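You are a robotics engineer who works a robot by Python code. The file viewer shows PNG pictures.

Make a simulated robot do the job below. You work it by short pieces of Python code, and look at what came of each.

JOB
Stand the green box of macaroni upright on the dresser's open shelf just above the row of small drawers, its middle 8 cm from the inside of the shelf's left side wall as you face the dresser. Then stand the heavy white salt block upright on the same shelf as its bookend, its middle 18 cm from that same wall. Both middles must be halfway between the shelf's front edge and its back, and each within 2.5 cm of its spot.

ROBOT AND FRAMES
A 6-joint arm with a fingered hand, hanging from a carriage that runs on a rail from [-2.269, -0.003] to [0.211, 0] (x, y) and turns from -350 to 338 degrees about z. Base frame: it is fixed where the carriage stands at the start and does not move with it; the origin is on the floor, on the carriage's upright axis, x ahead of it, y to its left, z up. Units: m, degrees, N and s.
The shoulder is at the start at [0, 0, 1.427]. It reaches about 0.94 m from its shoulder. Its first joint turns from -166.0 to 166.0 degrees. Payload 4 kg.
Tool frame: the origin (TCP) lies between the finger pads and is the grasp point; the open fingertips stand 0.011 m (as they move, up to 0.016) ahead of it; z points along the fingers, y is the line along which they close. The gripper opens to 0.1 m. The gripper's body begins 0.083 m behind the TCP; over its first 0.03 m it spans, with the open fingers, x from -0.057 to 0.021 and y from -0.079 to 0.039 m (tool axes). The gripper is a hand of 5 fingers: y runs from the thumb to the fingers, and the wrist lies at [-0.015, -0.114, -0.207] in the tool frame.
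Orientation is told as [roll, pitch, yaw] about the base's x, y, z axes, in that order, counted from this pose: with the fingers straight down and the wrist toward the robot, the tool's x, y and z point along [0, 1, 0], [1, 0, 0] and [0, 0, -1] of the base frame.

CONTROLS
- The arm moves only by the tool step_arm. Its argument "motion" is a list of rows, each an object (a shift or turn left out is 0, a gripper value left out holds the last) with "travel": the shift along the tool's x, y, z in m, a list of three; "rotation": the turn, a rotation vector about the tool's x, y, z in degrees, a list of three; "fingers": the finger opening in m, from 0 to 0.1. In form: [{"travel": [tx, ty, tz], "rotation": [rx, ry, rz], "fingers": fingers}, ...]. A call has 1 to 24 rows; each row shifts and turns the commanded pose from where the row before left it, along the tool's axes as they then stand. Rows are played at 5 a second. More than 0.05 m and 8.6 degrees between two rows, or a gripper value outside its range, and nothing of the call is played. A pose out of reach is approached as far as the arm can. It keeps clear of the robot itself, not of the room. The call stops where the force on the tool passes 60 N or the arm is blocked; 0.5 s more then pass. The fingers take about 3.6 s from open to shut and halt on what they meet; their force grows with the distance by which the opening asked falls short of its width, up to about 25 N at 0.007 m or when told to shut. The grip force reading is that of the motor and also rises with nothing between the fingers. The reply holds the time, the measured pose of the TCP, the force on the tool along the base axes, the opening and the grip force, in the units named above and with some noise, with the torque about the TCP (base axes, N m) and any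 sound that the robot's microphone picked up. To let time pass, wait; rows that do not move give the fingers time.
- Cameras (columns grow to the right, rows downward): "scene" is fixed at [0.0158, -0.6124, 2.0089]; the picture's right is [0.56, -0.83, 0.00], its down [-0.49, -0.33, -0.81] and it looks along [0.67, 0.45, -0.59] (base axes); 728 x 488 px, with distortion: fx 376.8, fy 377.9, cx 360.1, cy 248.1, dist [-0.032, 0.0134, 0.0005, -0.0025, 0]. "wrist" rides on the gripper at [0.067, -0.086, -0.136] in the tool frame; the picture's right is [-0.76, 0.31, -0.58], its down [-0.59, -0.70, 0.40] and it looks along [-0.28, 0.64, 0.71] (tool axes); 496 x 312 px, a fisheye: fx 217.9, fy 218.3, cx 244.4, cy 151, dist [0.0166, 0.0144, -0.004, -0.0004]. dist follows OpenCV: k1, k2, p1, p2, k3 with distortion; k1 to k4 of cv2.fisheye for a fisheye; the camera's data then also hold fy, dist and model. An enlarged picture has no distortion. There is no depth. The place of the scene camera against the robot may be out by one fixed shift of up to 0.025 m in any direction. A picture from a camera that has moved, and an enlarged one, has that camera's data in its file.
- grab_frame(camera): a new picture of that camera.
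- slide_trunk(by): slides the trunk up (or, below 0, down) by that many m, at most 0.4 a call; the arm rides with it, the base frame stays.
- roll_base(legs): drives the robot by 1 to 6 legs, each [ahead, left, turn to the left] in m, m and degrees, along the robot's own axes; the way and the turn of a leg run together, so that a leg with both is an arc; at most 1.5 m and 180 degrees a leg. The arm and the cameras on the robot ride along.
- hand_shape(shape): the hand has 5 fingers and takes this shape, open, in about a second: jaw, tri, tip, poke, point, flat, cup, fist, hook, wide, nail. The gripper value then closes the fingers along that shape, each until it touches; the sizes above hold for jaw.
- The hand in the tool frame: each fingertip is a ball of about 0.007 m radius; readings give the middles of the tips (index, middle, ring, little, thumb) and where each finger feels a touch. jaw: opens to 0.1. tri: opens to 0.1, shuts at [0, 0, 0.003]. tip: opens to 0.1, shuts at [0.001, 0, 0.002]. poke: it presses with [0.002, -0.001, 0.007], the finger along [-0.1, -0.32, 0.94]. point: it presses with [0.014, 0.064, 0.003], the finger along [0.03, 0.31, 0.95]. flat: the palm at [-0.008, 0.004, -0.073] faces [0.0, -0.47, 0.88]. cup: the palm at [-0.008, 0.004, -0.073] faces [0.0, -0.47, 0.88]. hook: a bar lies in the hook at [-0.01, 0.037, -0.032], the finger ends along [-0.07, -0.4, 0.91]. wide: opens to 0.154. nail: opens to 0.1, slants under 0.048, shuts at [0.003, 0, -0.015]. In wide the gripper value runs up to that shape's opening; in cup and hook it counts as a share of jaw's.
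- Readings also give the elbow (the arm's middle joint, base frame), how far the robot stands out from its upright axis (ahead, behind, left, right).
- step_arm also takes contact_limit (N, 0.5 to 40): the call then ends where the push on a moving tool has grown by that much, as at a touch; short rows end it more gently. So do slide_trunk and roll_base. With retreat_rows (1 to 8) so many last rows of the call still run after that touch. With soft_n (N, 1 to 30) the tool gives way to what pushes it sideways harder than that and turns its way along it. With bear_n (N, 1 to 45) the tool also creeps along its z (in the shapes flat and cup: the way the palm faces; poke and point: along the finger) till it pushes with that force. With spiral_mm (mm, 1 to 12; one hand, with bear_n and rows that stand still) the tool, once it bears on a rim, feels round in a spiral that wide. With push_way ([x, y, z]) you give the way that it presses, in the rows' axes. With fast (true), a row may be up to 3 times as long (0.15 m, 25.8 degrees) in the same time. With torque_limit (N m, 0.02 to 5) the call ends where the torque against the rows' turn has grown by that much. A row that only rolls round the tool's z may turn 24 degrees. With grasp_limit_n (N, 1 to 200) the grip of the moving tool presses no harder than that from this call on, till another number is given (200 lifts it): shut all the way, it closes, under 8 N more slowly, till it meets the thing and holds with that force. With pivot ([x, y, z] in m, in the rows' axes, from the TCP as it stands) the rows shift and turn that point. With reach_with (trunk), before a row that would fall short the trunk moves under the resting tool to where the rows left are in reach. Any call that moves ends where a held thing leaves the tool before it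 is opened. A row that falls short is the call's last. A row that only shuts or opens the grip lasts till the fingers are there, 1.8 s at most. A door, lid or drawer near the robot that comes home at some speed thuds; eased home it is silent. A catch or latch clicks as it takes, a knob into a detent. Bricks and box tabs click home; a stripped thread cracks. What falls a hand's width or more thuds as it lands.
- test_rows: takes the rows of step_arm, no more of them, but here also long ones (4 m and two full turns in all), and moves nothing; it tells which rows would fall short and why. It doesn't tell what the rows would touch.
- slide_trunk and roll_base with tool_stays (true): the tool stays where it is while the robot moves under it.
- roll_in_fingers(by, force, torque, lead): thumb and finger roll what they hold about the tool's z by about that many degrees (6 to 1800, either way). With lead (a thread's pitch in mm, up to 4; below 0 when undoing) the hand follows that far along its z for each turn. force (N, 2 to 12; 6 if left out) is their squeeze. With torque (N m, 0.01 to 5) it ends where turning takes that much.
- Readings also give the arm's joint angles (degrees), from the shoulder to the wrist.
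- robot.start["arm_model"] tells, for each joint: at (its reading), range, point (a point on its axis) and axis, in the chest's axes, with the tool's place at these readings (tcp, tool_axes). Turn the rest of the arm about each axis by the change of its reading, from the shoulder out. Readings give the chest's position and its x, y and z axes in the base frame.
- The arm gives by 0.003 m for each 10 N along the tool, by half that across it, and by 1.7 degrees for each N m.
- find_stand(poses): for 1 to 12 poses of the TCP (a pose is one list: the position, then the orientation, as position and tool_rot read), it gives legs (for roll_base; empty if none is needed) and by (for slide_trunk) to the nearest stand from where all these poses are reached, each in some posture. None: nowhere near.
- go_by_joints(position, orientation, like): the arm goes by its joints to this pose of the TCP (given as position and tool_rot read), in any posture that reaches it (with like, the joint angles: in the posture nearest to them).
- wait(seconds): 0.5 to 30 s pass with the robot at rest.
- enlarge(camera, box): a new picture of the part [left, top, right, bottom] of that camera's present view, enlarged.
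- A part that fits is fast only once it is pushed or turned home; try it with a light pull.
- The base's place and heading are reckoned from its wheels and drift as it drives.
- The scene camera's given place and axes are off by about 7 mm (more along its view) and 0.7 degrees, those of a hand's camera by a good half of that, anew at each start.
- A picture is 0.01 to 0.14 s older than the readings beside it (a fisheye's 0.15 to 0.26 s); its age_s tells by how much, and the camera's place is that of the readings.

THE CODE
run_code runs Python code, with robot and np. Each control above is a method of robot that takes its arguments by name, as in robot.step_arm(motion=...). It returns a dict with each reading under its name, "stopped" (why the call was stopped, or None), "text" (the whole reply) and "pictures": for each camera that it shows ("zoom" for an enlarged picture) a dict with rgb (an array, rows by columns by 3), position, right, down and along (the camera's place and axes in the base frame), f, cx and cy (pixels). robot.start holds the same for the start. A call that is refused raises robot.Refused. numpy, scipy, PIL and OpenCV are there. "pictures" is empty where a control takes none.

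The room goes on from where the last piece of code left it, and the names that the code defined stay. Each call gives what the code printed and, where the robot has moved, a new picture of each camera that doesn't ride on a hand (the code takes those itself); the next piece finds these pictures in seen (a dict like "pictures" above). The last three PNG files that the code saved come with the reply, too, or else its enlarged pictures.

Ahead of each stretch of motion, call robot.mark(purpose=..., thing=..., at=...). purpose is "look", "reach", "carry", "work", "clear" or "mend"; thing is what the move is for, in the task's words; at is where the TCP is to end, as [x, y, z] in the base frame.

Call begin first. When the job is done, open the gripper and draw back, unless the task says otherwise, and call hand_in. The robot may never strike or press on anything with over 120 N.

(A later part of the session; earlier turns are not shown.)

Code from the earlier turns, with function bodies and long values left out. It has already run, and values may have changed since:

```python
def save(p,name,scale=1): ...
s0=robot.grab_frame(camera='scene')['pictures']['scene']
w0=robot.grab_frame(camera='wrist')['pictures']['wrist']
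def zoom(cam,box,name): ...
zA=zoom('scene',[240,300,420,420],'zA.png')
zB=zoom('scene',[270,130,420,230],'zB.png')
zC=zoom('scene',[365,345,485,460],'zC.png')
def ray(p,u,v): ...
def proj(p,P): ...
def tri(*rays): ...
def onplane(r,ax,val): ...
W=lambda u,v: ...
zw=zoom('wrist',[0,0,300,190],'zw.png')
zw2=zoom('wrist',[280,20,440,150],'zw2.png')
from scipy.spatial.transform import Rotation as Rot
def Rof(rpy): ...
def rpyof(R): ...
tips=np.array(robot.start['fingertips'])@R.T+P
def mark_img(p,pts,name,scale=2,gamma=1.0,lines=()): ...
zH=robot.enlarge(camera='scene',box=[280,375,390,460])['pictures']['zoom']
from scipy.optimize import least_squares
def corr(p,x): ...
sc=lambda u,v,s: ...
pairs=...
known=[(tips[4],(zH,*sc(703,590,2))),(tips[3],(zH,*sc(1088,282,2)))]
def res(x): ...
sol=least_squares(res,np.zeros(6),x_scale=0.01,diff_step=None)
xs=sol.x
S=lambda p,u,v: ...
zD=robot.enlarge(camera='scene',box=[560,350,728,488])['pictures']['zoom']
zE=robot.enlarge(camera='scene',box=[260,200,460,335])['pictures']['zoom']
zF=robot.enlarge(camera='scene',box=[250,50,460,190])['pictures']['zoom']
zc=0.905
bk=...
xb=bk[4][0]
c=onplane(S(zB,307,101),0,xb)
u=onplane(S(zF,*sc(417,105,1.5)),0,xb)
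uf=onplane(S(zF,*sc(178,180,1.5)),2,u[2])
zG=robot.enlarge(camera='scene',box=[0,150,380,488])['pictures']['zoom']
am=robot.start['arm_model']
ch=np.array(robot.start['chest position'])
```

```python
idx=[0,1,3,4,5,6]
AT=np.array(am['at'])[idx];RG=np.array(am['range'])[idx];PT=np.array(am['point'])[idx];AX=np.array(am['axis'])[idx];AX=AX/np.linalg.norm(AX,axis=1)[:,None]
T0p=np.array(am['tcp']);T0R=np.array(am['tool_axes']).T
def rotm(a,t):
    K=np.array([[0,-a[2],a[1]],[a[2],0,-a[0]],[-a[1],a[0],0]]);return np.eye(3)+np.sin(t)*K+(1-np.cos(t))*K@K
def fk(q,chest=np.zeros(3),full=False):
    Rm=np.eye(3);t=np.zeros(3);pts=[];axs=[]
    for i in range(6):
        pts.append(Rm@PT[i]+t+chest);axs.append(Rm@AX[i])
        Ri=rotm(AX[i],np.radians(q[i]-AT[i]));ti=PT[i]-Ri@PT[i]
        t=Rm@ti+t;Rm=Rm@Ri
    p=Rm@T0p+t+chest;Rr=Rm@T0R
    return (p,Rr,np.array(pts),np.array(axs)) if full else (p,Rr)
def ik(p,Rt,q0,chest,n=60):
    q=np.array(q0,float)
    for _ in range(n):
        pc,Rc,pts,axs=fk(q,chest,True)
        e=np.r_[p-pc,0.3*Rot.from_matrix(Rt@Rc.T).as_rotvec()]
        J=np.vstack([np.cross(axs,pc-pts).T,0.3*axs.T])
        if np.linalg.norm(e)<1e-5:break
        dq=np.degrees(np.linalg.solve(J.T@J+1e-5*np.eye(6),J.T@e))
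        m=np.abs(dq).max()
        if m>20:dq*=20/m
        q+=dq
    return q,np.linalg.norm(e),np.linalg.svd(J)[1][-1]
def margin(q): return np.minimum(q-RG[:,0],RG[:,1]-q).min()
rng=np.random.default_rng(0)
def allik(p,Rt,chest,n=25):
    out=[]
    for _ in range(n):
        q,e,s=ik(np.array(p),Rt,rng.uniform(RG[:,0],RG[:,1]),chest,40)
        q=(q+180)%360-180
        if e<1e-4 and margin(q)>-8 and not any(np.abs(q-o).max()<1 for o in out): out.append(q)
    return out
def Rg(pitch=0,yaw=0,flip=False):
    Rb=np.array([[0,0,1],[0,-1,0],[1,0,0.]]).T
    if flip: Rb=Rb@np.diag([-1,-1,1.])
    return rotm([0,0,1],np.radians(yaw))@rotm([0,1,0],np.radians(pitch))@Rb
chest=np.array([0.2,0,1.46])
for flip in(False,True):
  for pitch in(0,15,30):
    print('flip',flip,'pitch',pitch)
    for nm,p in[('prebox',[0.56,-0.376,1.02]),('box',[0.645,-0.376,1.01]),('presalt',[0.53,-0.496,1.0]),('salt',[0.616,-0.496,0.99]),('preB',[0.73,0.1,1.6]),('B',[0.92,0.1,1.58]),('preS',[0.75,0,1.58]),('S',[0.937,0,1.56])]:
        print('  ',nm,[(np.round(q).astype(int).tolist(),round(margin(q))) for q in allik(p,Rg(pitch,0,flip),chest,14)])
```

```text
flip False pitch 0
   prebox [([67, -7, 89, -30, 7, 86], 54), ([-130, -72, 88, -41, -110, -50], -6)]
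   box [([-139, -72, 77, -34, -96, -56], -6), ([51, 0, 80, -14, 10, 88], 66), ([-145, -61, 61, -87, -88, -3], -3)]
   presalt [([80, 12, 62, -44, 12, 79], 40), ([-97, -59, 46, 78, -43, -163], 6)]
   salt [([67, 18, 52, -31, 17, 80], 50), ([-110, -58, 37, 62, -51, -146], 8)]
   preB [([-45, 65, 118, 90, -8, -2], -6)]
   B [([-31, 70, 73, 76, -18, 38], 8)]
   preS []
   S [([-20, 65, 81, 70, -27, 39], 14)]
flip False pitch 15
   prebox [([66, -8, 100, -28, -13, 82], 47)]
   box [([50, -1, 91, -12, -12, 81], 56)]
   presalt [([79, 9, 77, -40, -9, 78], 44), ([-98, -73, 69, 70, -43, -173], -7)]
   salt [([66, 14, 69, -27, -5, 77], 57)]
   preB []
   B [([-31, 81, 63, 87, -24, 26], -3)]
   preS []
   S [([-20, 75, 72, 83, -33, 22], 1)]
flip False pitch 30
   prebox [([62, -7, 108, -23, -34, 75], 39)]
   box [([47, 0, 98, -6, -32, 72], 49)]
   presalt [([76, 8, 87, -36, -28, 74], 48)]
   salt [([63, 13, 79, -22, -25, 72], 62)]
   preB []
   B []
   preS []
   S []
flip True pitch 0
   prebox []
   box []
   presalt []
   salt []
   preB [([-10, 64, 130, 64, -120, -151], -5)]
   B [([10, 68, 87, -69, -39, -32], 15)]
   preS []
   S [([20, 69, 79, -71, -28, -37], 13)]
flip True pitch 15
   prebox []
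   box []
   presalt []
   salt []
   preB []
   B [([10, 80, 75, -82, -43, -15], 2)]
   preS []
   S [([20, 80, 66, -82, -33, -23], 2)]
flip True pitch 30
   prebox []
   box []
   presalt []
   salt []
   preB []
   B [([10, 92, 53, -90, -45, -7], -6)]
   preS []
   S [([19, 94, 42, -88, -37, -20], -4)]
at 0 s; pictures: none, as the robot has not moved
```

```python
pts=[('prebox',[0.54,-0.376,1.02],[67,-7,89,-30,7,86]),('box',[0.645,-0.376,1.01],[51,0,80,-14,10,88]),('presalt',[0.51,-0.496,1.0],[80,12,62,-44,12,79]),('salt',[0.616,-0.496,0.985],[67,18,52,-31,17,80]),
('up',[0.68,-0.05,1.61],[-20,65,110,70,-10,10]),('preB',[0.76,0.09,1.61],[-45,65,118,90,-8,-2]),('B',[0.925,0.1,1.58],[-31,70,73,76,-18,38]),('preS',[0.76,0,1.59],[-20,65,110,70,-10,10]),('S',[0.945,0,1.56],[-20,65,81,70,-27,39])]
for cz in(1.4274,1.48):
  for cx in(0,0.06,0.09,0.12,0.15):
    print(cx,cz)
    for nm,p,q0 in pts:
        q,e,s=ik(np.array(p),Rg(),q0,np.array([cx,0,cz]))
        print('   ',nm,np.round(q).astype(int),round(margin(q)),round(e,3),round(s,3))
print(rpyof(Rg()))
```

```text
0 1.4274
    prebox [38 10 76 -1  4 90] 71 0.0 0.11
    box [30 27 48  8 15 92] 46 0.0 0.071
    presalt [ 54  24  52 -18  14  86] 50 0.0 0.073
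    salt [44 40 23 -7 27 87] 21 0.022 0.02
    up [-17  72  92  79 -35  19] 5 0.0 0.117
    preB [-28  83  55  72 -19  45] 12 0.0 0.076
    B [-21 103  -7  53  -5  86] -9 0.081 0.004
    preS [-19  75  69  69 -27  41] 15 0.0 0.105
    S [-13  98   1  46  -7  84] -1 0.072 0.02
0.06 1.4274
    prebox [46  2 85 -9  3 90] 62 0.0 0.111
    box [34 17 65  3  9 90] 63 0.0 0.097
    presalt [ 62  17  62 -25  10  85] 59 0.0 0.085
    salt [ 50  33  32 -14  24  84] 30 0.0 0.039
    up [-20  71 106  89 -33   3] -5 0.0 0.106
    preB [-31  77  75  79 -19  30] 5 0.0 0.104
    B [-23 104  -7  58  -4  84] -9 0.034 0.003
    preS [-22  71  86  77 -29  26] 7 0.0 0.122
    S [-15  99   1  51  -7  82] -1 0.022 0.019
0.09 1.4274
    prebox [ 50  -1  88 -13   2  89] 59 0.0 0.107
    box [37 12 71  0  7 90] 69 0.0 0.104
    presalt [ 66  14  65 -29   9  85] 55 0.0 0.088
    salt [ 53  27  43 -17  19  84] 41 0.0 0.057
    up [-21  72 113  93 -32  -6] -9 0.0 0.102
    preB [-33  75  83  82 -19  23] 2 0.0 0.112
    B [-25 105  -7  61  -4  83] -9 0.012 0.003
    preS [-23  70  94  81 -29  19] 3 0.0 0.122
    S [-16  89  26  55 -15  70] 24 0.0 0.029
0.12 1.4274
    prebox [ 55  -4  91 -18   2  89] 56 0.0 0.103
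    box [40  8 76 -3  6 90] 71 0.0 0.109
    presalt [ 70  12  68 -34   8  85] 50 0.0 0.09
    salt [ 56  23  50 -20  16  84] 48 0.0 0.068
    up [-23  73 120  97 -29 -14] -13 0.0 0.097
    preB [-35  74  91  85 -18  17] -1 0.0 0.119
    B [-26  88  34  67 -14  61] 17 0.0 0.04
    preS [-25  69 101  85 -28  11] -1 0.0 0.119
    S [-17  80  47  60 -21  59] 24 0.0 0.069
0.15 1.4274
    prebox [ 61  -6  94 -24   2  89] 53 0.0 0.101
    box [44  4 81 -7  5 89] 66 0.0 0.11
    presalt [ 75  11  70 -38   7  85] 46 0.0 0.091
    salt [ 60  20  55 -23  14  84] 53 0.0 0.075
    up [-25  74 126 101 -26 -23] -17 0.0 0.093
    preB [-37  72  98  87 -16  10] -3 0.0 0.123
    B [-28  81  51  71 -17  51] 13 0.0 0.069
    preS [-27  68 108  88 -26   4] -4 0.0 0.115
    S [-18  75  60  64 -24  50] 20 0.0 0.091
0 1.48
    prebox [38 12 63 -1 15 90] 61 0.0 0.092
    box [29 40 14  9 36 95] 12 0.004 0.02
    presalt [ 55  33  24 -21  31  79] 22 0.0 0.021
    salt [44 42 12 -7 35 86] 10 0.062 0.041
    up [-17  64  97  77 -34  23] 7 0.0 0.114
    preB [-27  75  61  72 -18  47] 12 0.0 0.085
    B [-21 100  -7  53  -2  89] -9 0.073 0.003
    preS [-19  68  74  67 -26  43] 17 0.0 0.111
    S [-13  94   1  46  -4  87] -1 0.066 0.019
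0.06 1.48
    prebox [46  5 73 -9 12 88] 71 0.0 0.1
    box [34 21 48  3 21 91] 46 0.0 0.07
    presalt [ 62  22  43 -27  22  79] 41 0.0 0.053
    salt [ 50  40  12 -15  37  82] 10 0.035 0.039
    up [-20  63 111  86 -33   7] -2 0.0 0.101
    preB [-31  70  80  78 -19  33] 6 0.0 0.11
    B [-23 100  -7  58  -2  88] -9 0.027 0.002
    preS [-22  64  91  75 -28  30] 9 0.0 0.124
    S [-15  95   1  51  -4  86] -1 0.015 0.019
0.09 1.48
    prebox [ 50   1  77 -13  12  87] 67 0.0 0.099
    box [37 16 56  0 18 90] 54 0.0 0.083
    presalt [ 66  19  48 -31  20  78] 46 0.0 0.059
    salt [ 53  39  12 -20  38  78] 10 0.023 0.037
    up [-21  63 118  91 -32  -1] -7 0.0 0.096
    preB [-33  68  88  81 -19  26] 3 0.0 0.117
    B [-25  99  -5  61  -2  86] -7 0.004 0.006
    preS [-23  62  98  79 -28  23] 5 0.0 0.121
    S [-16  80  34  55 -15  70] 29 0.0 0.044
0.12 1.48
    prebox [ 55  -2  80 -18  11  86] 64 0.0 0.097
    box [40 11 63 -3 16 89] 61 0.0 0.091
    presalt [ 71  17  51 -35  18  78] 49 0.0 0.062
    salt [ 57  33  22 -23  33  77] 20 0.004 0.01
    up [-23  64 125  95 -30 -10] -11 0.0 0.091
    preB [-35  66  95  84 -17  20] 0 0.0 0.122
    B [-26  80  41  67 -14  62] 17 0.0 0.053
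    preS [-25  61 105  83 -27  16] 1 0.0 0.116
    S [-17  73  52  59 -20  60] 25 0.0 0.077
0.15 1.48
    prebox [ 61  -4  82 -24  11  85] 60 0.0 0.094
    box [44  7 68 -7 15 88] 66 0.0 0.096
    presalt [ 75  15  54 -40  16  77] 44 0.0 0.064
    salt [ 60  28  30 -27  29  76] 28 0.0 0.028
    up [-25  65 132  99 -27 -19] -15 0.0 0.087
    preB [-37  65 102  86 -16  13] -2 0.0 0.125
    B [-28  74  56  70 -16  53] 14 0.0 0.077
    preS [-27  60 112  86 -26   9] -2 0.0 0.111
    S [-18  69  64  62 -23  53] 22 0.0 0.097
[ 90.   0. -90.]
at 0 s; pictures: none, as the robot has not moved
```

```python
from scipy.spatial.transform import Slerp
from scipy.interpolate import PchipInterpolator, CubicSpline
def rows_from(poses,p0,R0_,fing=None):
    rows=[];p=np.array(p0,float);Rc=R0_
    for i,(pp,RR) in enumerate(poses):
        r={'travel':(Rc.T@(pp-p)).tolist(),'rotation':Rot.from_matrix(Rc.T@RR).as_rotvec(degrees=True).tolist()}
        if fing is not None: r['fingers']=float(fing[i] if np.ndim(fing) else fing)
        rows.append(r);p=np.array(pp,float);Rc=RR
    return rows
def ease(n,a=0.25):
    t=np.arange(1,n+1)/n;v=1/(1-a)
    return np.where(t<a,v*t*t/(2*a),np.where(t>1-a,1-v*(1-t)**2/(2*a),v*(t-a/2)))
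def bez(ctrl,s):
    from math import comb
    ctrl=np.array(ctrl,float);n=len(ctrl)-1
    return sum(comb(n,k)*np.outer((1-s)**(n-k)*s**k,ctrl[k]) for k in range(n+1))
def curve(ctrl,Ra,Rb,n,a=0.25):
    u=np.linspace(0,1,400);C=bez(ctrl,u);L=np.r_[0,np.cumsum(np.linalg.norm(np.diff(C,axis=0),axis=1))]
    s=ease(n,a);uu=np.interp(s*L[-1],L,u)
    sl=Slerp([0,1],Rot.from_matrix([Ra,Rb]))
    return list(zip(bez(ctrl,uu),sl(np.clip(s,0,1)).as_matrix()))
def check(poses,q0,chest,verbose=True):
    q=np.array(q0,float)
    for p,Rr in poses:
        q,e,s=ik(p,Rr,q,chest)
        _,_,pts,_=fk(q,chest,True)
        if verbose: print(np.round(p,3),np.round(q).astype(int),'m',round(margin(q)),'e',round(e,3),'s',round(s,3),'elb',np.round(pts[2],2),'w',np.round(pts[3],2),np.round(pts[4],2))
    return q
def rowmax(rows): return max(np.linalg.norm(r.get('travel',0)) for r in rows),max(np.linalg.norm(r.get('rotation',0)) for r in rows)
def show(r): print(r['text'])
def qof(r): return np.array(r['joint angles'])[idx]
last=robot.start
Pc=np.array(last['position']);Rc=Rof(last['tool_rot'])
pre=np.array([0.54,-0.374,1.018])
poses=curve([Pc,[0.485,-0.31,1.0],[0.49,-0.37,1.018],pre],Rc,Rg(),20)
check(poses,qof(last),np.array(last['chest position']))
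ft=np.array(last['fingertips'])
print([np.round((ft@Rr.T+p)[:,0].max(),3) for p,Rr in poses])
rows=rows_from(poses,Pc,Rc,np.linspace(0.1,0.085,20));print(rowmax(rows))
print(robot.test_rows(motion=rows)['text'])
```

```text
[ 0.49  -0.255  0.983] [ 46  27  87 -83 -64  44] m 1 e 0.0 s 0.071 elb [ 0.14 -0.14  1.11] w [ 0.31 -0.32  1.18] [ 0.37 -0.27  1.19]
[ 0.489 -0.258  0.983] [ 47  27  88 -82 -62  44] m 2 e 0.0 s 0.075 elb [ 0.14 -0.14  1.11] w [ 0.31 -0.32  1.18] [ 0.37 -0.28  1.19]
[ 0.489 -0.263  0.985] [ 48  26  88 -80 -60  44] m 4 e 0.0 s 0.08 elb [ 0.13 -0.14  1.11] w [ 0.29 -0.33  1.18] [ 0.36 -0.28  1.18]
[ 0.489 -0.269  0.987] [ 50  24  89 -77 -56  44] m 7 e 0.0 s 0.088 elb [ 0.12 -0.14  1.1 ] w [ 0.28 -0.33  1.17] [ 0.35 -0.29  1.17]
[ 0.488 -0.278  0.99 ] [ 52  23  89 -74 -51  45] m 10 e 0.0 s 0.097 elb [ 0.11 -0.14  1.1 ] w [ 0.26 -0.33  1.16] [ 0.33 -0.3   1.16]
[ 0.488 -0.287  0.993] [ 54  21  89 -70 -46  46] m 14 e 0.0 s 0.108 elb [ 0.1  -0.13  1.09] w [ 0.24 -0.34  1.14] [ 0.32 -0.31  1.15]
[ 0.489 -0.297  0.996] [ 56  19  89 -66 -41  48] m 18 e 0.0 s 0.117 elb [ 0.09 -0.13  1.09] w [ 0.23 -0.34  1.13] [ 0.3  -0.32  1.14]
[ 0.489 -0.307  0.999] [ 58  17  88 -63 -36  50] m 21 e 0.0 s 0.125 elb [ 0.08 -0.12  1.08] w [ 0.21 -0.33  1.11] [ 0.29 -0.33  1.12]
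[ 0.49  -0.316  1.002] [ 59  15  88 -59 -31  52] m 25 e 0.0 s 0.128 elb [ 0.07 -0.11  1.08] w [ 0.2  -0.33  1.1 ] [ 0.28 -0.33  1.11]
[ 0.492 -0.326  1.004] [ 59  14  87 -54 -26  54] m 30 e 0.0 s 0.125 elb [ 0.07 -0.11  1.08] w [ 0.2  -0.32  1.09] [ 0.27 -0.33  1.09]
[ 0.495 -0.335  1.007] [ 59  12  86 -50 -21  57] m 34 e 0.0 s 0.121 elb [ 0.06 -0.1   1.07] w [ 0.19 -0.31  1.07] [ 0.27 -0.33  1.08]
[ 0.498 -0.344  1.01 ] [ 58  11  85 -44 -16  61] m 40 e 0.0 s 0.118 elb [ 0.06 -0.09  1.07] w [ 0.19 -0.3   1.06] [ 0.27 -0.32  1.07]
[ 0.503 -0.352  1.012] [ 56  10  84 -39 -12  64] m 45 e 0.0 s 0.115 elb [ 0.06 -0.08  1.07] w [ 0.2  -0.29  1.05] [ 0.27 -0.32  1.05]
[ 0.509 -0.36   1.015] [ 54   9  82 -32  -8  69] m 52 e 0.0 s 0.113 elb [ 0.06 -0.08  1.07] w [ 0.21 -0.28  1.04] [ 0.28 -0.31  1.04]
[ 0.517 -0.366  1.016] [ 50   9  81 -24  -4  74] m 60 e 0.0 s 0.111 elb [ 0.06 -0.07  1.07] w [ 0.22 -0.26  1.03] [ 0.29 -0.3   1.03]
[ 0.524 -0.37   1.017] [ 46   9  79 -17   0  79] m 67 e 0.0 s 0.11 elb [ 0.06 -0.07  1.07] w [ 0.24 -0.25  1.02] [ 0.3  -0.28  1.02]
[ 0.531 -0.373  1.018] [ 43   9  78 -10   2  84] m 69 e 0.0 s 0.11 elb [ 0.07 -0.06  1.07] w [ 0.25 -0.23  1.01] [ 0.32 -0.27  1.01]
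[ 0.536 -0.374  1.018] [40  9 77 -5  4 87] m 70 e 0.0 s 0.11 elb [ 0.07 -0.06  1.07] w [ 0.26 -0.22  1.01] [ 0.33 -0.27  1.01]
[ 0.539 -0.374  1.018] [39 10 76 -2  5 89] m 71 e 0.0 s 0.11 elb [ 0.08 -0.06  1.07] w [ 0.27 -0.22  1.01] [ 0.33 -0.26  1.  ]
[ 0.54  -0.374  1.018] [38 10 76 -1  5 90] m 71 e 0.0 s 0.109 elb [ 0.08 -0.06  1.07] w [ 0.27 -0.21  1.01] [ 0.33 -0.26  1.  ]
[np.float64(0.547), np.float64(0.546), np.float64(0.545), np.float64(0.544), np.float64(0.543), np.float64(0.541), np.float64(0.539), np.float64(0.536), np.float64(0.534), np.float64(0.531), np.float64(0.529), np.float64(0.527), np.float64(0.527), np.float64(0.528), np.float64(0.53), np.float64(0.534), np.float64(0.538), np.float64(0.541), np.float64(0.543), np.float64(0.543)]
(np.float64(0.010025812558219622), np.float64(8.003850120772666))
every row is in reach
fingertips at the last pose, as now bent (base frame): [[0.541, -0.43, 1.024], [0.545, -0.432, 1.007], [0.541, -0.432, 0.99], [0.52, -0.428, 0.975], [0.544, -0.317, 1.017]]
at 0 s; pictures: scene
```

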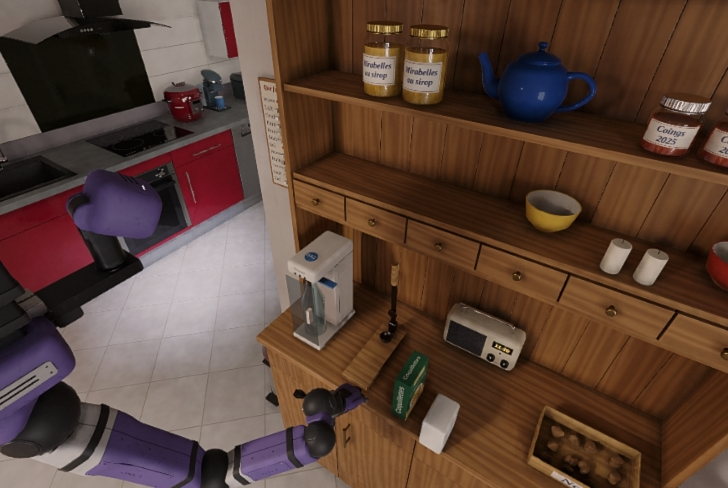

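```python
pre=np.array([0.535,-0.374,1.018])
poses=curve([Pc,[0.488,-0.31,1.0],[0.49,-0.37,1.018],pre],Rc,Rg(),20)
rows=rows_from(poses,Pc,Rc,np.r_[np.full(10,0.1),np.full(10,0.082)])
robot.mark(purpose='reach',thing='green box of macaroni',at=[0.648,-0.376,1.015])
last=robot.step_arm(motion=rows);show(last)
Pc,Rc=poses[-1]
w1=robot.grab_frame(camera='wrist')['pictures']['wrist']
def boxlines(c,size,yaw=0):
    c=np.array(c,float);Rz=rotm([0,0,1],np.radians(yaw));L=[]
    V=lambda i,j,k:c+Rz@np.array([i*size[0]/2,j*size[1]/2,k*size[2]])
    for a in(-1,1):
        for b in(-1,1): L.append((V(a,b,0),V(a,b,1)))
        for k in(0,1): L.append((V(a,-1,k),V(a,1,k)));L.append((V(-1,a,k),V(1,a,k)))
    return L
def tipsof(r): return np.array(r['fingertips'])@Rof(r['tool_rot']).T+np.array(r['position'])
r1=last
mark_img(w1,tipsof(last),'w1.png',3,0.7,boxlines([0.661,-0.376,0.905],[0.118,0.047,0.177])+boxlines([0.616,-0.496,0.905],[0.101,0.067,0.12]))
z2=robot.enlarge(camera='scene',box=[330,345,480,465])['pictures']['zoom']
mark_img(corr(z2,xs),tipsof(last),'z2.png',2,0.6)
```

```text
clock: 4.3
position: [0.5356, -0.3741, 1.018]
tool_rot: [90.1, 0.1, -89.8]
force: [0.4, 0.5, -0.8]
moment: [0.0, -0.01, 0.0]
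gripper_width: 0.0834
grip_force: 0.0
shape: jaw
fingertips: [[0.0058, 0.0475, 0.0028], [-0.0102, 0.0489, 0.0038], [-0.027, 0.0487, 0.0004], [-0.0422, 0.0481, -0.0173], [0.0, -0.0481, 0.0029]]
joint angles: [38.7, 9.0, 0.0, 76.4, -1.9, 4.6, 89.9]
elbow: [0.0745, -0.0594, 1.0679]
joints allow a turn about the tool's z of: [70.0, -40.0]
trunk travel left (down, up): [-0.54, 0.06]
robot x, y, heading: [-0.0012, -0.0018, 0.1]
stands out: [0.549, 0.1, 0.1, 0.443]
chest position: [0.0005, 0.0007, 1.4274]
chest axes: [[1.0, 0.0, 0.0], [0.0, 1.0, 0.0], [0.0, 0.0, 1.0]]
at 4 s; pictures: scene, w1.png, z2.png
```

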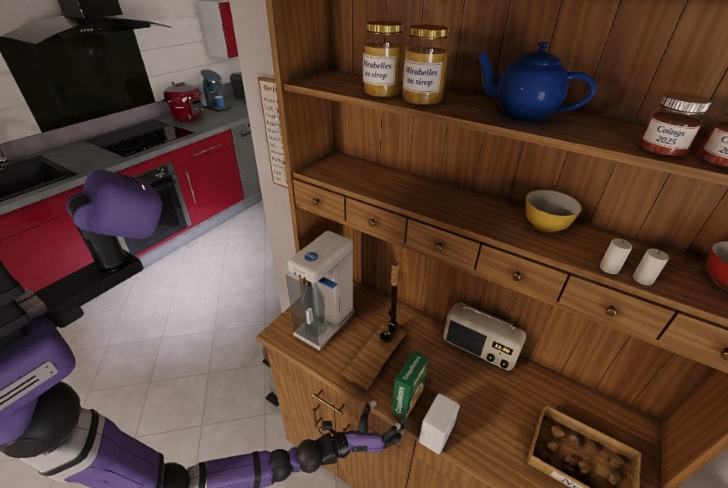

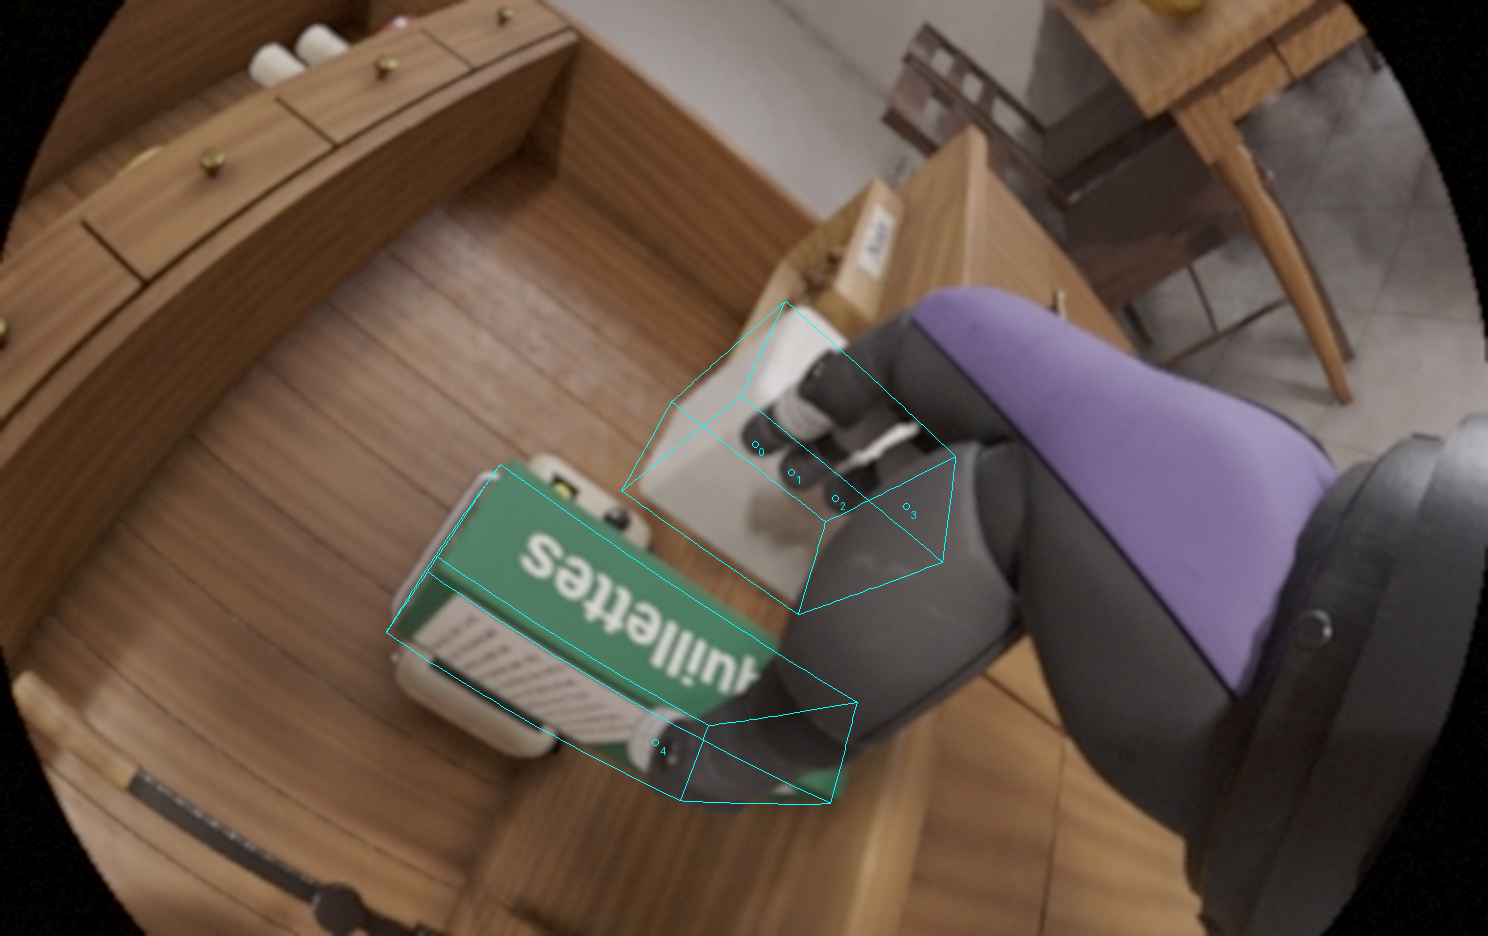

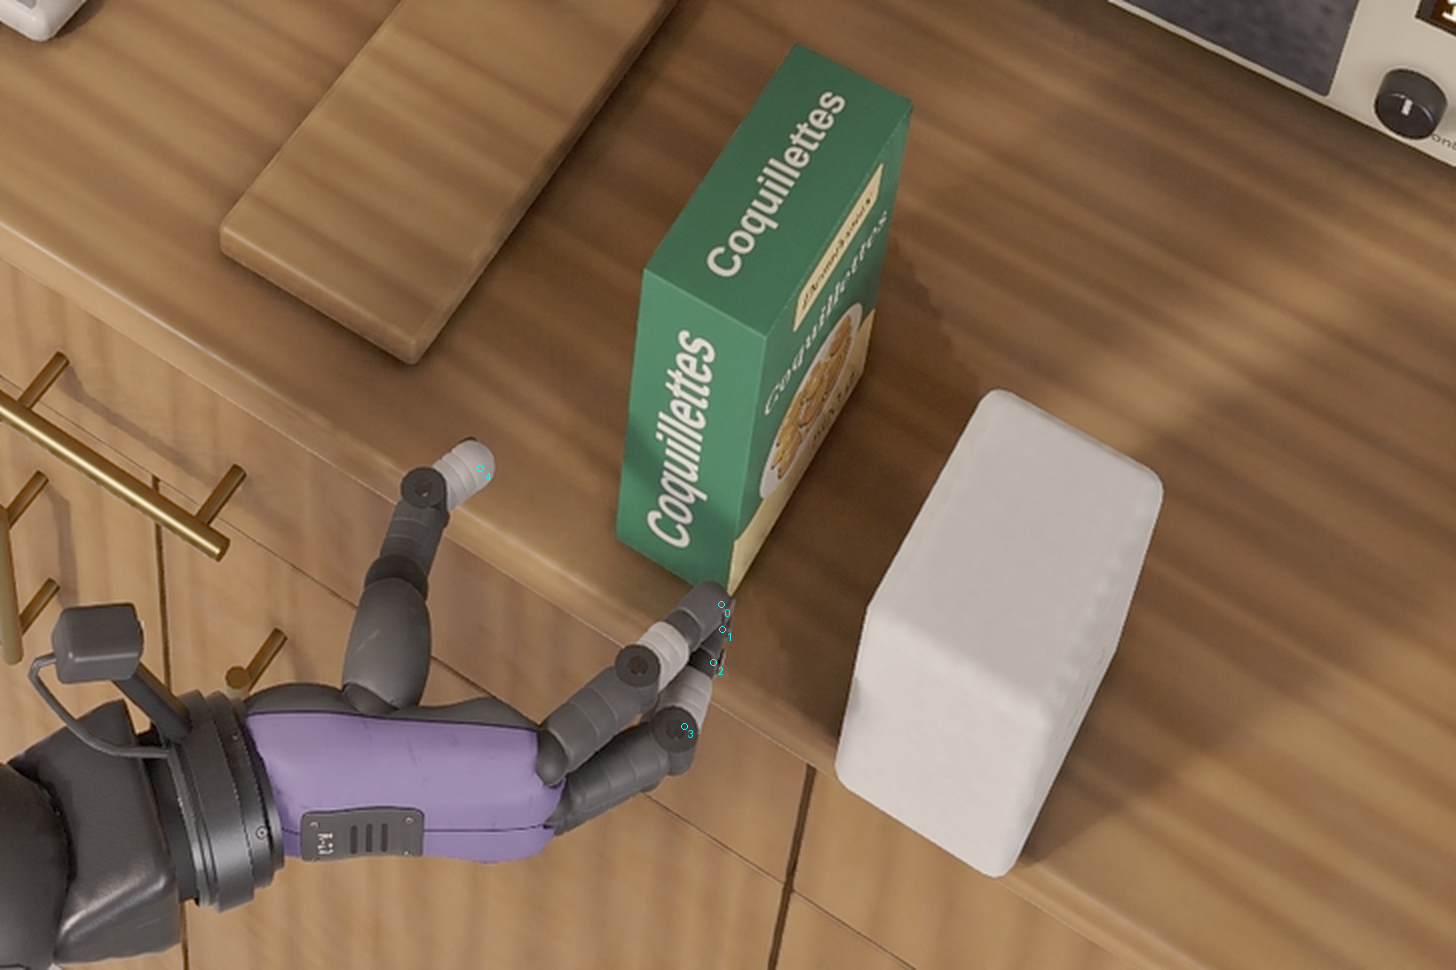

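```python
zK=robot.enlarge(camera='scene',box=[420,225,728,390])['pictures']['zoom'];mark_img(zK,[],'zK.png',2,0.6)
mark_img(w1,[],'w1c.png',3,0.7)
P1=np.array(r1['position']);R1=Rof(r1['tool_rot'])
for nm,q,h in[('thumb tip',(474,460),0),('idx tip',(711,603),0.006),('palm',(495,700),0.0),('palm',(540,728),0.006),('palm',(420,708),0.0),('thenar',(430,640),-0.005),('thenar',(422,695),-0.005),('thumb',(440,550),0),('idx',(570,690),0.006),('idx',(615,655),0.006),('cam',(142,625),0.075),('cam',(55,645),0.075),('cam',(65,608),0.08),('cam',(132,605),0.08),('flange',(225,692),0),('thumb out',(345,670),0),('thumb out',(365,575),0),('thumb out',(402,485),0)]:
    print(nm,R1.T@(onplane(S(z2,*sc(q[0]+8,q[1]+5,2)),2,P1[2]+h)-P1))
```

```text
thumb tip [-0.0001 -0.0485  0.0043]
idx tip [0.0061 0.0474 0.0012]
palm [ 0.0001  0.0024 -0.065 ]
palm [ 0.0062  0.0209 -0.0675]
palm [ 0.0001 -0.0169 -0.0811]
thenar [-0.0049 -0.0278 -0.0574]
thenar [-0.0049 -0.0199 -0.0748]
thumb [-0.     -0.0407 -0.0308]
idx [ 0.0061  0.0227 -0.0512]
idx [ 0.0061  0.0292 -0.0326]
cam [ 0.0751 -0.0838 -0.1405]
cam [ 0.0751 -0.1024 -0.1606]
cam [ 0.0801 -0.1053 -0.1515]
cam [ 0.0801 -0.0885 -0.1391]
flange [ 0.0001 -0.0736 -0.1125]
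thumb out [ 0.0001 -0.0446 -0.0842]
thumb out [-0.     -0.0573 -0.0528]
thumb out [-0.0001 -0.0646 -0.0179]
at 4 s; pictures: zK.png, w1c.png
```

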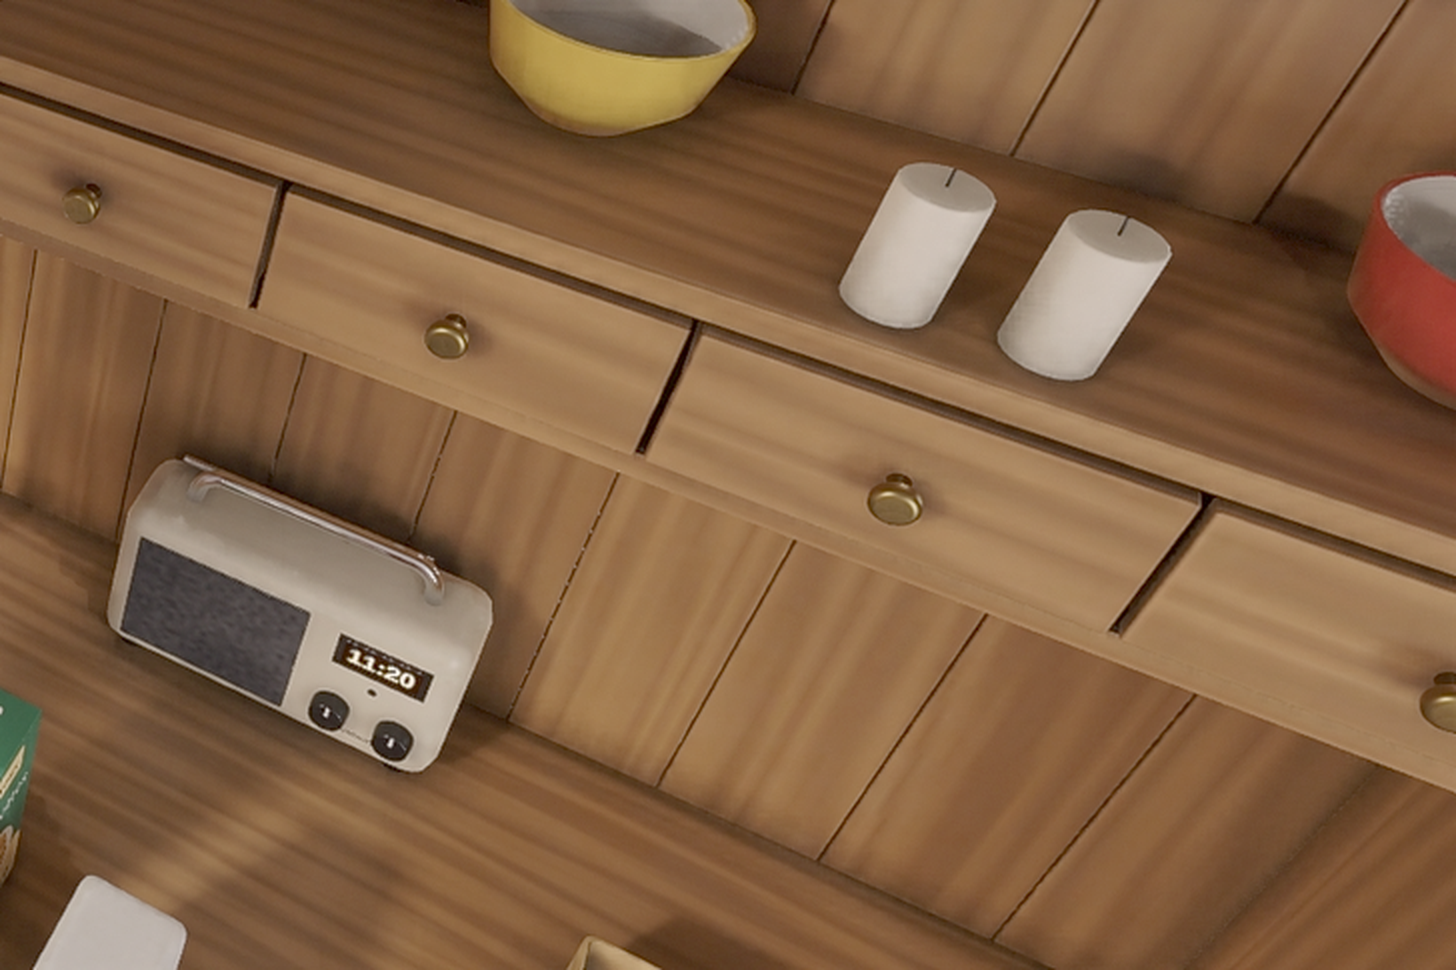

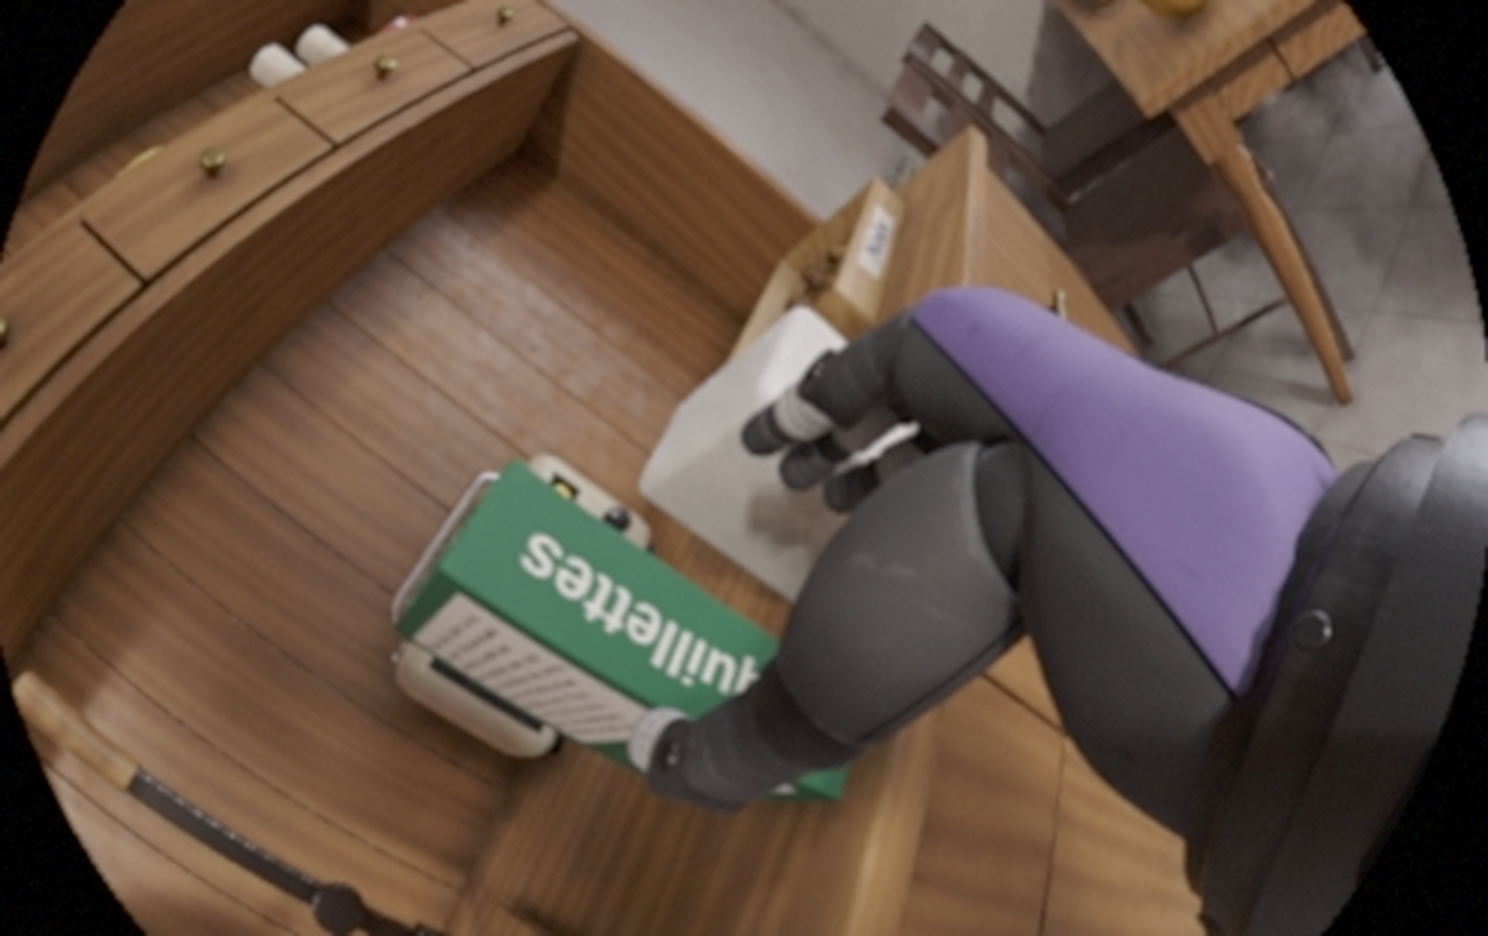

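```python
def corrw(p,x):
    q=dict(p);B=np.array([p['right'],p['down'],p['along']]).T
    q['position']=np.array(p['position'])+B@x[:3];B2=B@Rot.from_rotvec(x[3:6]).as_matrix()
    q['right'],q['down'],q['along']=B2.T
    return q
def iss(p): return abs(p['position'][2]-2.0089)<1e-4
def C(p,x): return corr(p,x[:6]) if iss(p) else corrw(p,x[6:12])
o=lambda p,u,v,s=1:(p,*sc(u,v,s))
tr={
'boardFL':[o(zA,413,295),o(w0,467,193,2.5)],'boardFR':[o(zA,510,365),o(w0,598,315,2.5)],'cup':[o(zA,589,147),o(w0,650,105,2.5)],
'sodaL':[o(zA,217,134),o(zw,206,190)],'sodaB':[o(zA,463,44),o(zw,386,253)],'plunger':[o(zA,614,54),o(zw2,36,136),o(w1,338,909,3)],
'boxTBL':[o(z2,799,42,2),o(zw2,221,276),o(w1,396,627,3)],'boxTFL':[o(z2,644,268,2),o(w1,439,566,3)],'boxTFR':[o(z2,765,336,2),o(w1,513,459,3)],'boxBFL':[o(z2,616,538,2),o(w1,842,800,3)],
'knob4':[o(zK,446,339,2),o(w1,210,158,3)],'knob5':[o(zK,894,503,2),o(w1,385,65,3)],'knob6':[o(zK,1450,708,2),o(w1,505,14,3)],
'g34b':[o(zK,253,306,2),o(w1,146,283,3)],'g45b':[o(zK,641,452,2),o(w1,333,147,3)],'g56b':[o(zK,1116,631,2),o(w1,473,71,3)],
'g34t':[o(zK,285,183,2),o(w1,84,222,3)],'g45t':[o(zK,697,321,2),o(w1,277,98,3)],
'rknob':[o(zK,391,742,2),o(w1,618,518,3)],'cornerR':[o(zD,713,371,1.5)],
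'handleEnd':[o(z2,222,548,2),o(w0,399,403,2.5)],
}
del tr['cornerR']
t1=tipsof(r1)
kn=[(tips[4],o(zH,703,590,2),0.003),(tips[3],o(zH,1088,282,2),0.003),(t1[4],o(z2,474,461,2),0.0015),(t1[0],o(z2,711,603,2),0.0015),
(t1[0],o(w1,760,436,3),0.0015),(t1[1],o(w1,798,471,3),0.0015),(t1[2],o(w1,841,494,3),0.0015),(t1[4],o(w1,657,738,3),0.0015)]
# lines of the dresser in the scene camera: (points, axis along which they run)
ln=[([o(zB,113,207),o(zB,727,410),o(zK,1440,545,2)],1),([o(zE,511,428,1.5),o(zE,869,590,1.5),o(zD,170,123,1.5),o(zD,546,294,1.5)],1),
([o(zF,533,124,1.5),o(zB,404,126),o(zE,511,428,1.5)],2),([o(zB,113,207),o(zB,307,101)],0),([o(zD,775,18,1.5),o(zD,546,294,1.5),o(zK,1255,221,2)],2)]
ln[0]=([o(zB,113,207),o(zB,727,410)],1)
def res(x):
    r=[]
    for k,ob in tr.items():
        rs=[ray(C(a[0],x),*a[1:]) for a in ob];X,_=tri(*rs)
        for (oo,d),a in zip(rs,ob): r+=list(np.cross(X-oo,d)/0.0012)
    for X,a,s in kn:
        oo,d=ray(C(a[0],x),*a[1:]); r+=list(np.cross(X-oo,d)/s)
    A=rotm([0,0,1],x[12])
    for ob,ax in ln:
        ds=[ray(C(a[0],x),*a[1:])[1] for a in ob]
        n=np.cross(A[:,ax],np.mean(ds,0));n/=np.linalg.norm(n)
        r+=[n@d/0.0008 for d in ds]
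    r+=list(x[:3]/0.014)+list(x[3:6]/np.radians(0.5))+list(x[6:9]/0.003)+list(x[9:12]/np.radians(0.3))+[x[12]/0.05]
    return np.array(r)
sol=least_squares(res,np.r_[xs,np.zeros(7)],x_scale=0.01,loss='soft_l1');X=sol.x
print(X[:3],np.degrees(X[3:6]),X[6:9],np.degrees(X[9:]),sol.cost)
Q=lambda p,u,v,s=1: ray(C(p,X),*sc(u,v,s))
for k,ob in tr.items():
    t=tri(*[Q(*a) for a in ob]);print(k,t[0],np.round(t[1],4))
```

```text
[-0.0009 -0.0105  0.0027] [-0.3054  0.0529 -0.2897] [ 0.0001  0.0013 -0.0022] [-0.087  -0.3027  0.2539 -0.3296] 144.2485443007943
boardFL [ 0.6251 -0.1482  0.9146] [0.0002 0.0002]
boardFR [ 0.6207 -0.2483  0.9068] [0.0006 0.0006]
cup [ 0.8329 -0.1965  0.9301] [0.0004 0.0004]
sodaL [0.6638 0.1049 0.916 ] [0.0002 0.0002]
sodaB [ 0.8859 -0.0196  0.917 ] [0.0009 0.0009]
plunger [ 0.8663 -0.1975  1.0229] [0.0002 0.0012 0.0011]
boxTBL [ 0.7225 -0.3548  1.081 ] [0.0002 0.0004 0.0002]
boxTFL [ 0.6028 -0.3542  1.0808] [0.0003 0.0003]
boxTFR [ 0.6031 -0.4026  1.0801] [0.0003 0.0003]
boxBFL [ 0.6048 -0.3533  0.8987] [0.0005 0.0005]
knob4 [ 0.7981 -0.5562  1.4201] [0.0014 0.0014]
knob5 [ 0.7991 -0.7655  1.4174] [0.0004 0.0004]
knob6 [ 0.7978 -0.9717  1.4163] [0.0004 0.0004]
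g34b [ 0.8215 -0.4527  1.3766] [0.0005 0.0005]
g45b [ 0.8208 -0.6613  1.3765] [0.0009 0.0009]
g56b [ 0.8208 -0.8708  1.3745] [0.0003 0.0003]
g34t [ 0.8233 -0.4541  1.4628] [0.001 0.001]
g45t [ 0.8217 -0.6636  1.4623] [0.0028 0.0028]
rknob [ 0.9259 -0.5978  0.9618] [0.0016 0.0016]
handleEnd [ 0.5651 -0.1872  0.7876] [0.0004 0.0004]
at 4 s; pictures: none, as the robot has not moved
```

```python
r=res(X);print(np.round(r[-27:],1))
ln=ln[:4]
sol=least_squares(res,X,x_scale=0.01,loss='soft_l1');X=sol.x
print(X[:3],np.degrees(X[3:6]),X[6:9],np.degrees(X[9:]),sol.cost)
for k in('boxTBL','boxTFL','boxTFR','boxBFL','g34b','g45b','g56b'):
    t=tri(*[Q(*a) for a in tr[k]]);print(k,t[0],np.round(t[1],4))
zc=0.9
bk=onplane(Q(zE,511,428,1.5),2,zc);print(bk,onplane(Q(zD,546,294,1.5),2,zc))
c=onplane(Q(zB,404,126),0,bk[0]);print('shelf back',c,onplane(Q(zB,307,101),2,c[2]))
print('front',[onplane(Q(zB,*q),2,c[2]) for q in[(113,207),(420,309),(727,410)]])
print('counter edge',onplane(Q(zA,380,337),2,zc),onplane(Q(zC,470,478),2,zc))
a=onplane(Q(zC,335,405),2,zc);b=onplane(Q(zC,425,461),2,zc)
print(' salt bottom',a,b)
t=onplane(Q(zC,447,368),0,b[0]);print(' top',t)
print([onplane(Q(zC,*q),2,t[2]) for q in[(351,318),(447,368),(511,249),(419,200)]])
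L=boxlines([0.663,-0.378,0.9],[0.12,0.048,0.18])+boxlines([0.617,-0.499,0.9],[0.10,0.066,0.12])
mark_img(C(w1,X),[],'w1.png',3,0.7,L);mark_img(C(z2,X),[],'z2.png',2,0.6,L)
```

```text
[ -0.4   0.4   0.2  -0.2   0.    0.   -0.7  -0.5   1.3  -1.2   1.2 -35.5
 -29.3  64.7  -0.1  -0.8   0.2  -0.6   0.1  -0.6   0.    0.4  -0.7  -0.3
  -1.    0.8  -0.1]
[ 0.0027 -0.0072  0.0098] [-0.5862  0.3253 -0.206 ] [ 0.0002  0.0014 -0.0019] [-0.1569 -0.3913 -0.0459  0.028 ] 16.04685628510732
boxTBL [ 0.7237 -0.3542  1.0801] [0.0001 0.0002 0.0002]
boxTFL [ 0.6037 -0.3538  1.0804] [0.0002 0.0002]
boxTFR [ 0.6042 -0.4022  1.0798] [0.0002 0.0002]
boxBFL [ 0.6048 -0.3535  0.898 ] [0.0004 0.0004]
g34b [ 0.8245 -0.4509  1.3769] [0.0006 0.0006]
g45b [ 0.8245 -0.6601  1.3776] [0.0008 0.0008]
g56b [ 0.8251 -0.8705  1.3763] [0.0003 0.0003]
[1.0514 0.0996 0.9   ] [ 1.0519 -0.9912  0.9   ]
shelf back [1.0514 0.0977 1.482 ] [1.0483 0.1839 1.482 ]
front [array([0.8307, 0.1819, 1.482 ]), array([ 0.8303, -0.0669,  1.482 ]), array([ 0.8309, -0.2738,  1.482 ])]
counter edge [ 0.584  -0.1431  0.9   ] [ 0.5752 -0.5653  0.9   ]
 salt bottom [ 0.568  -0.4665  0.9   ] [ 0.5684 -0.5351  0.9   ]
 top [ 0.5684 -0.5325  1.024 ]
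[array([ 0.5639, -0.4666,  1.024 ]), array([ 0.5684, -0.5325,  1.024 ]), array([ 0.6692, -0.5356,  1.024 ]), array([ 0.668 , -0.4681,  1.024 ])]
at 4 s; pictures: w1.png, z2.png
```

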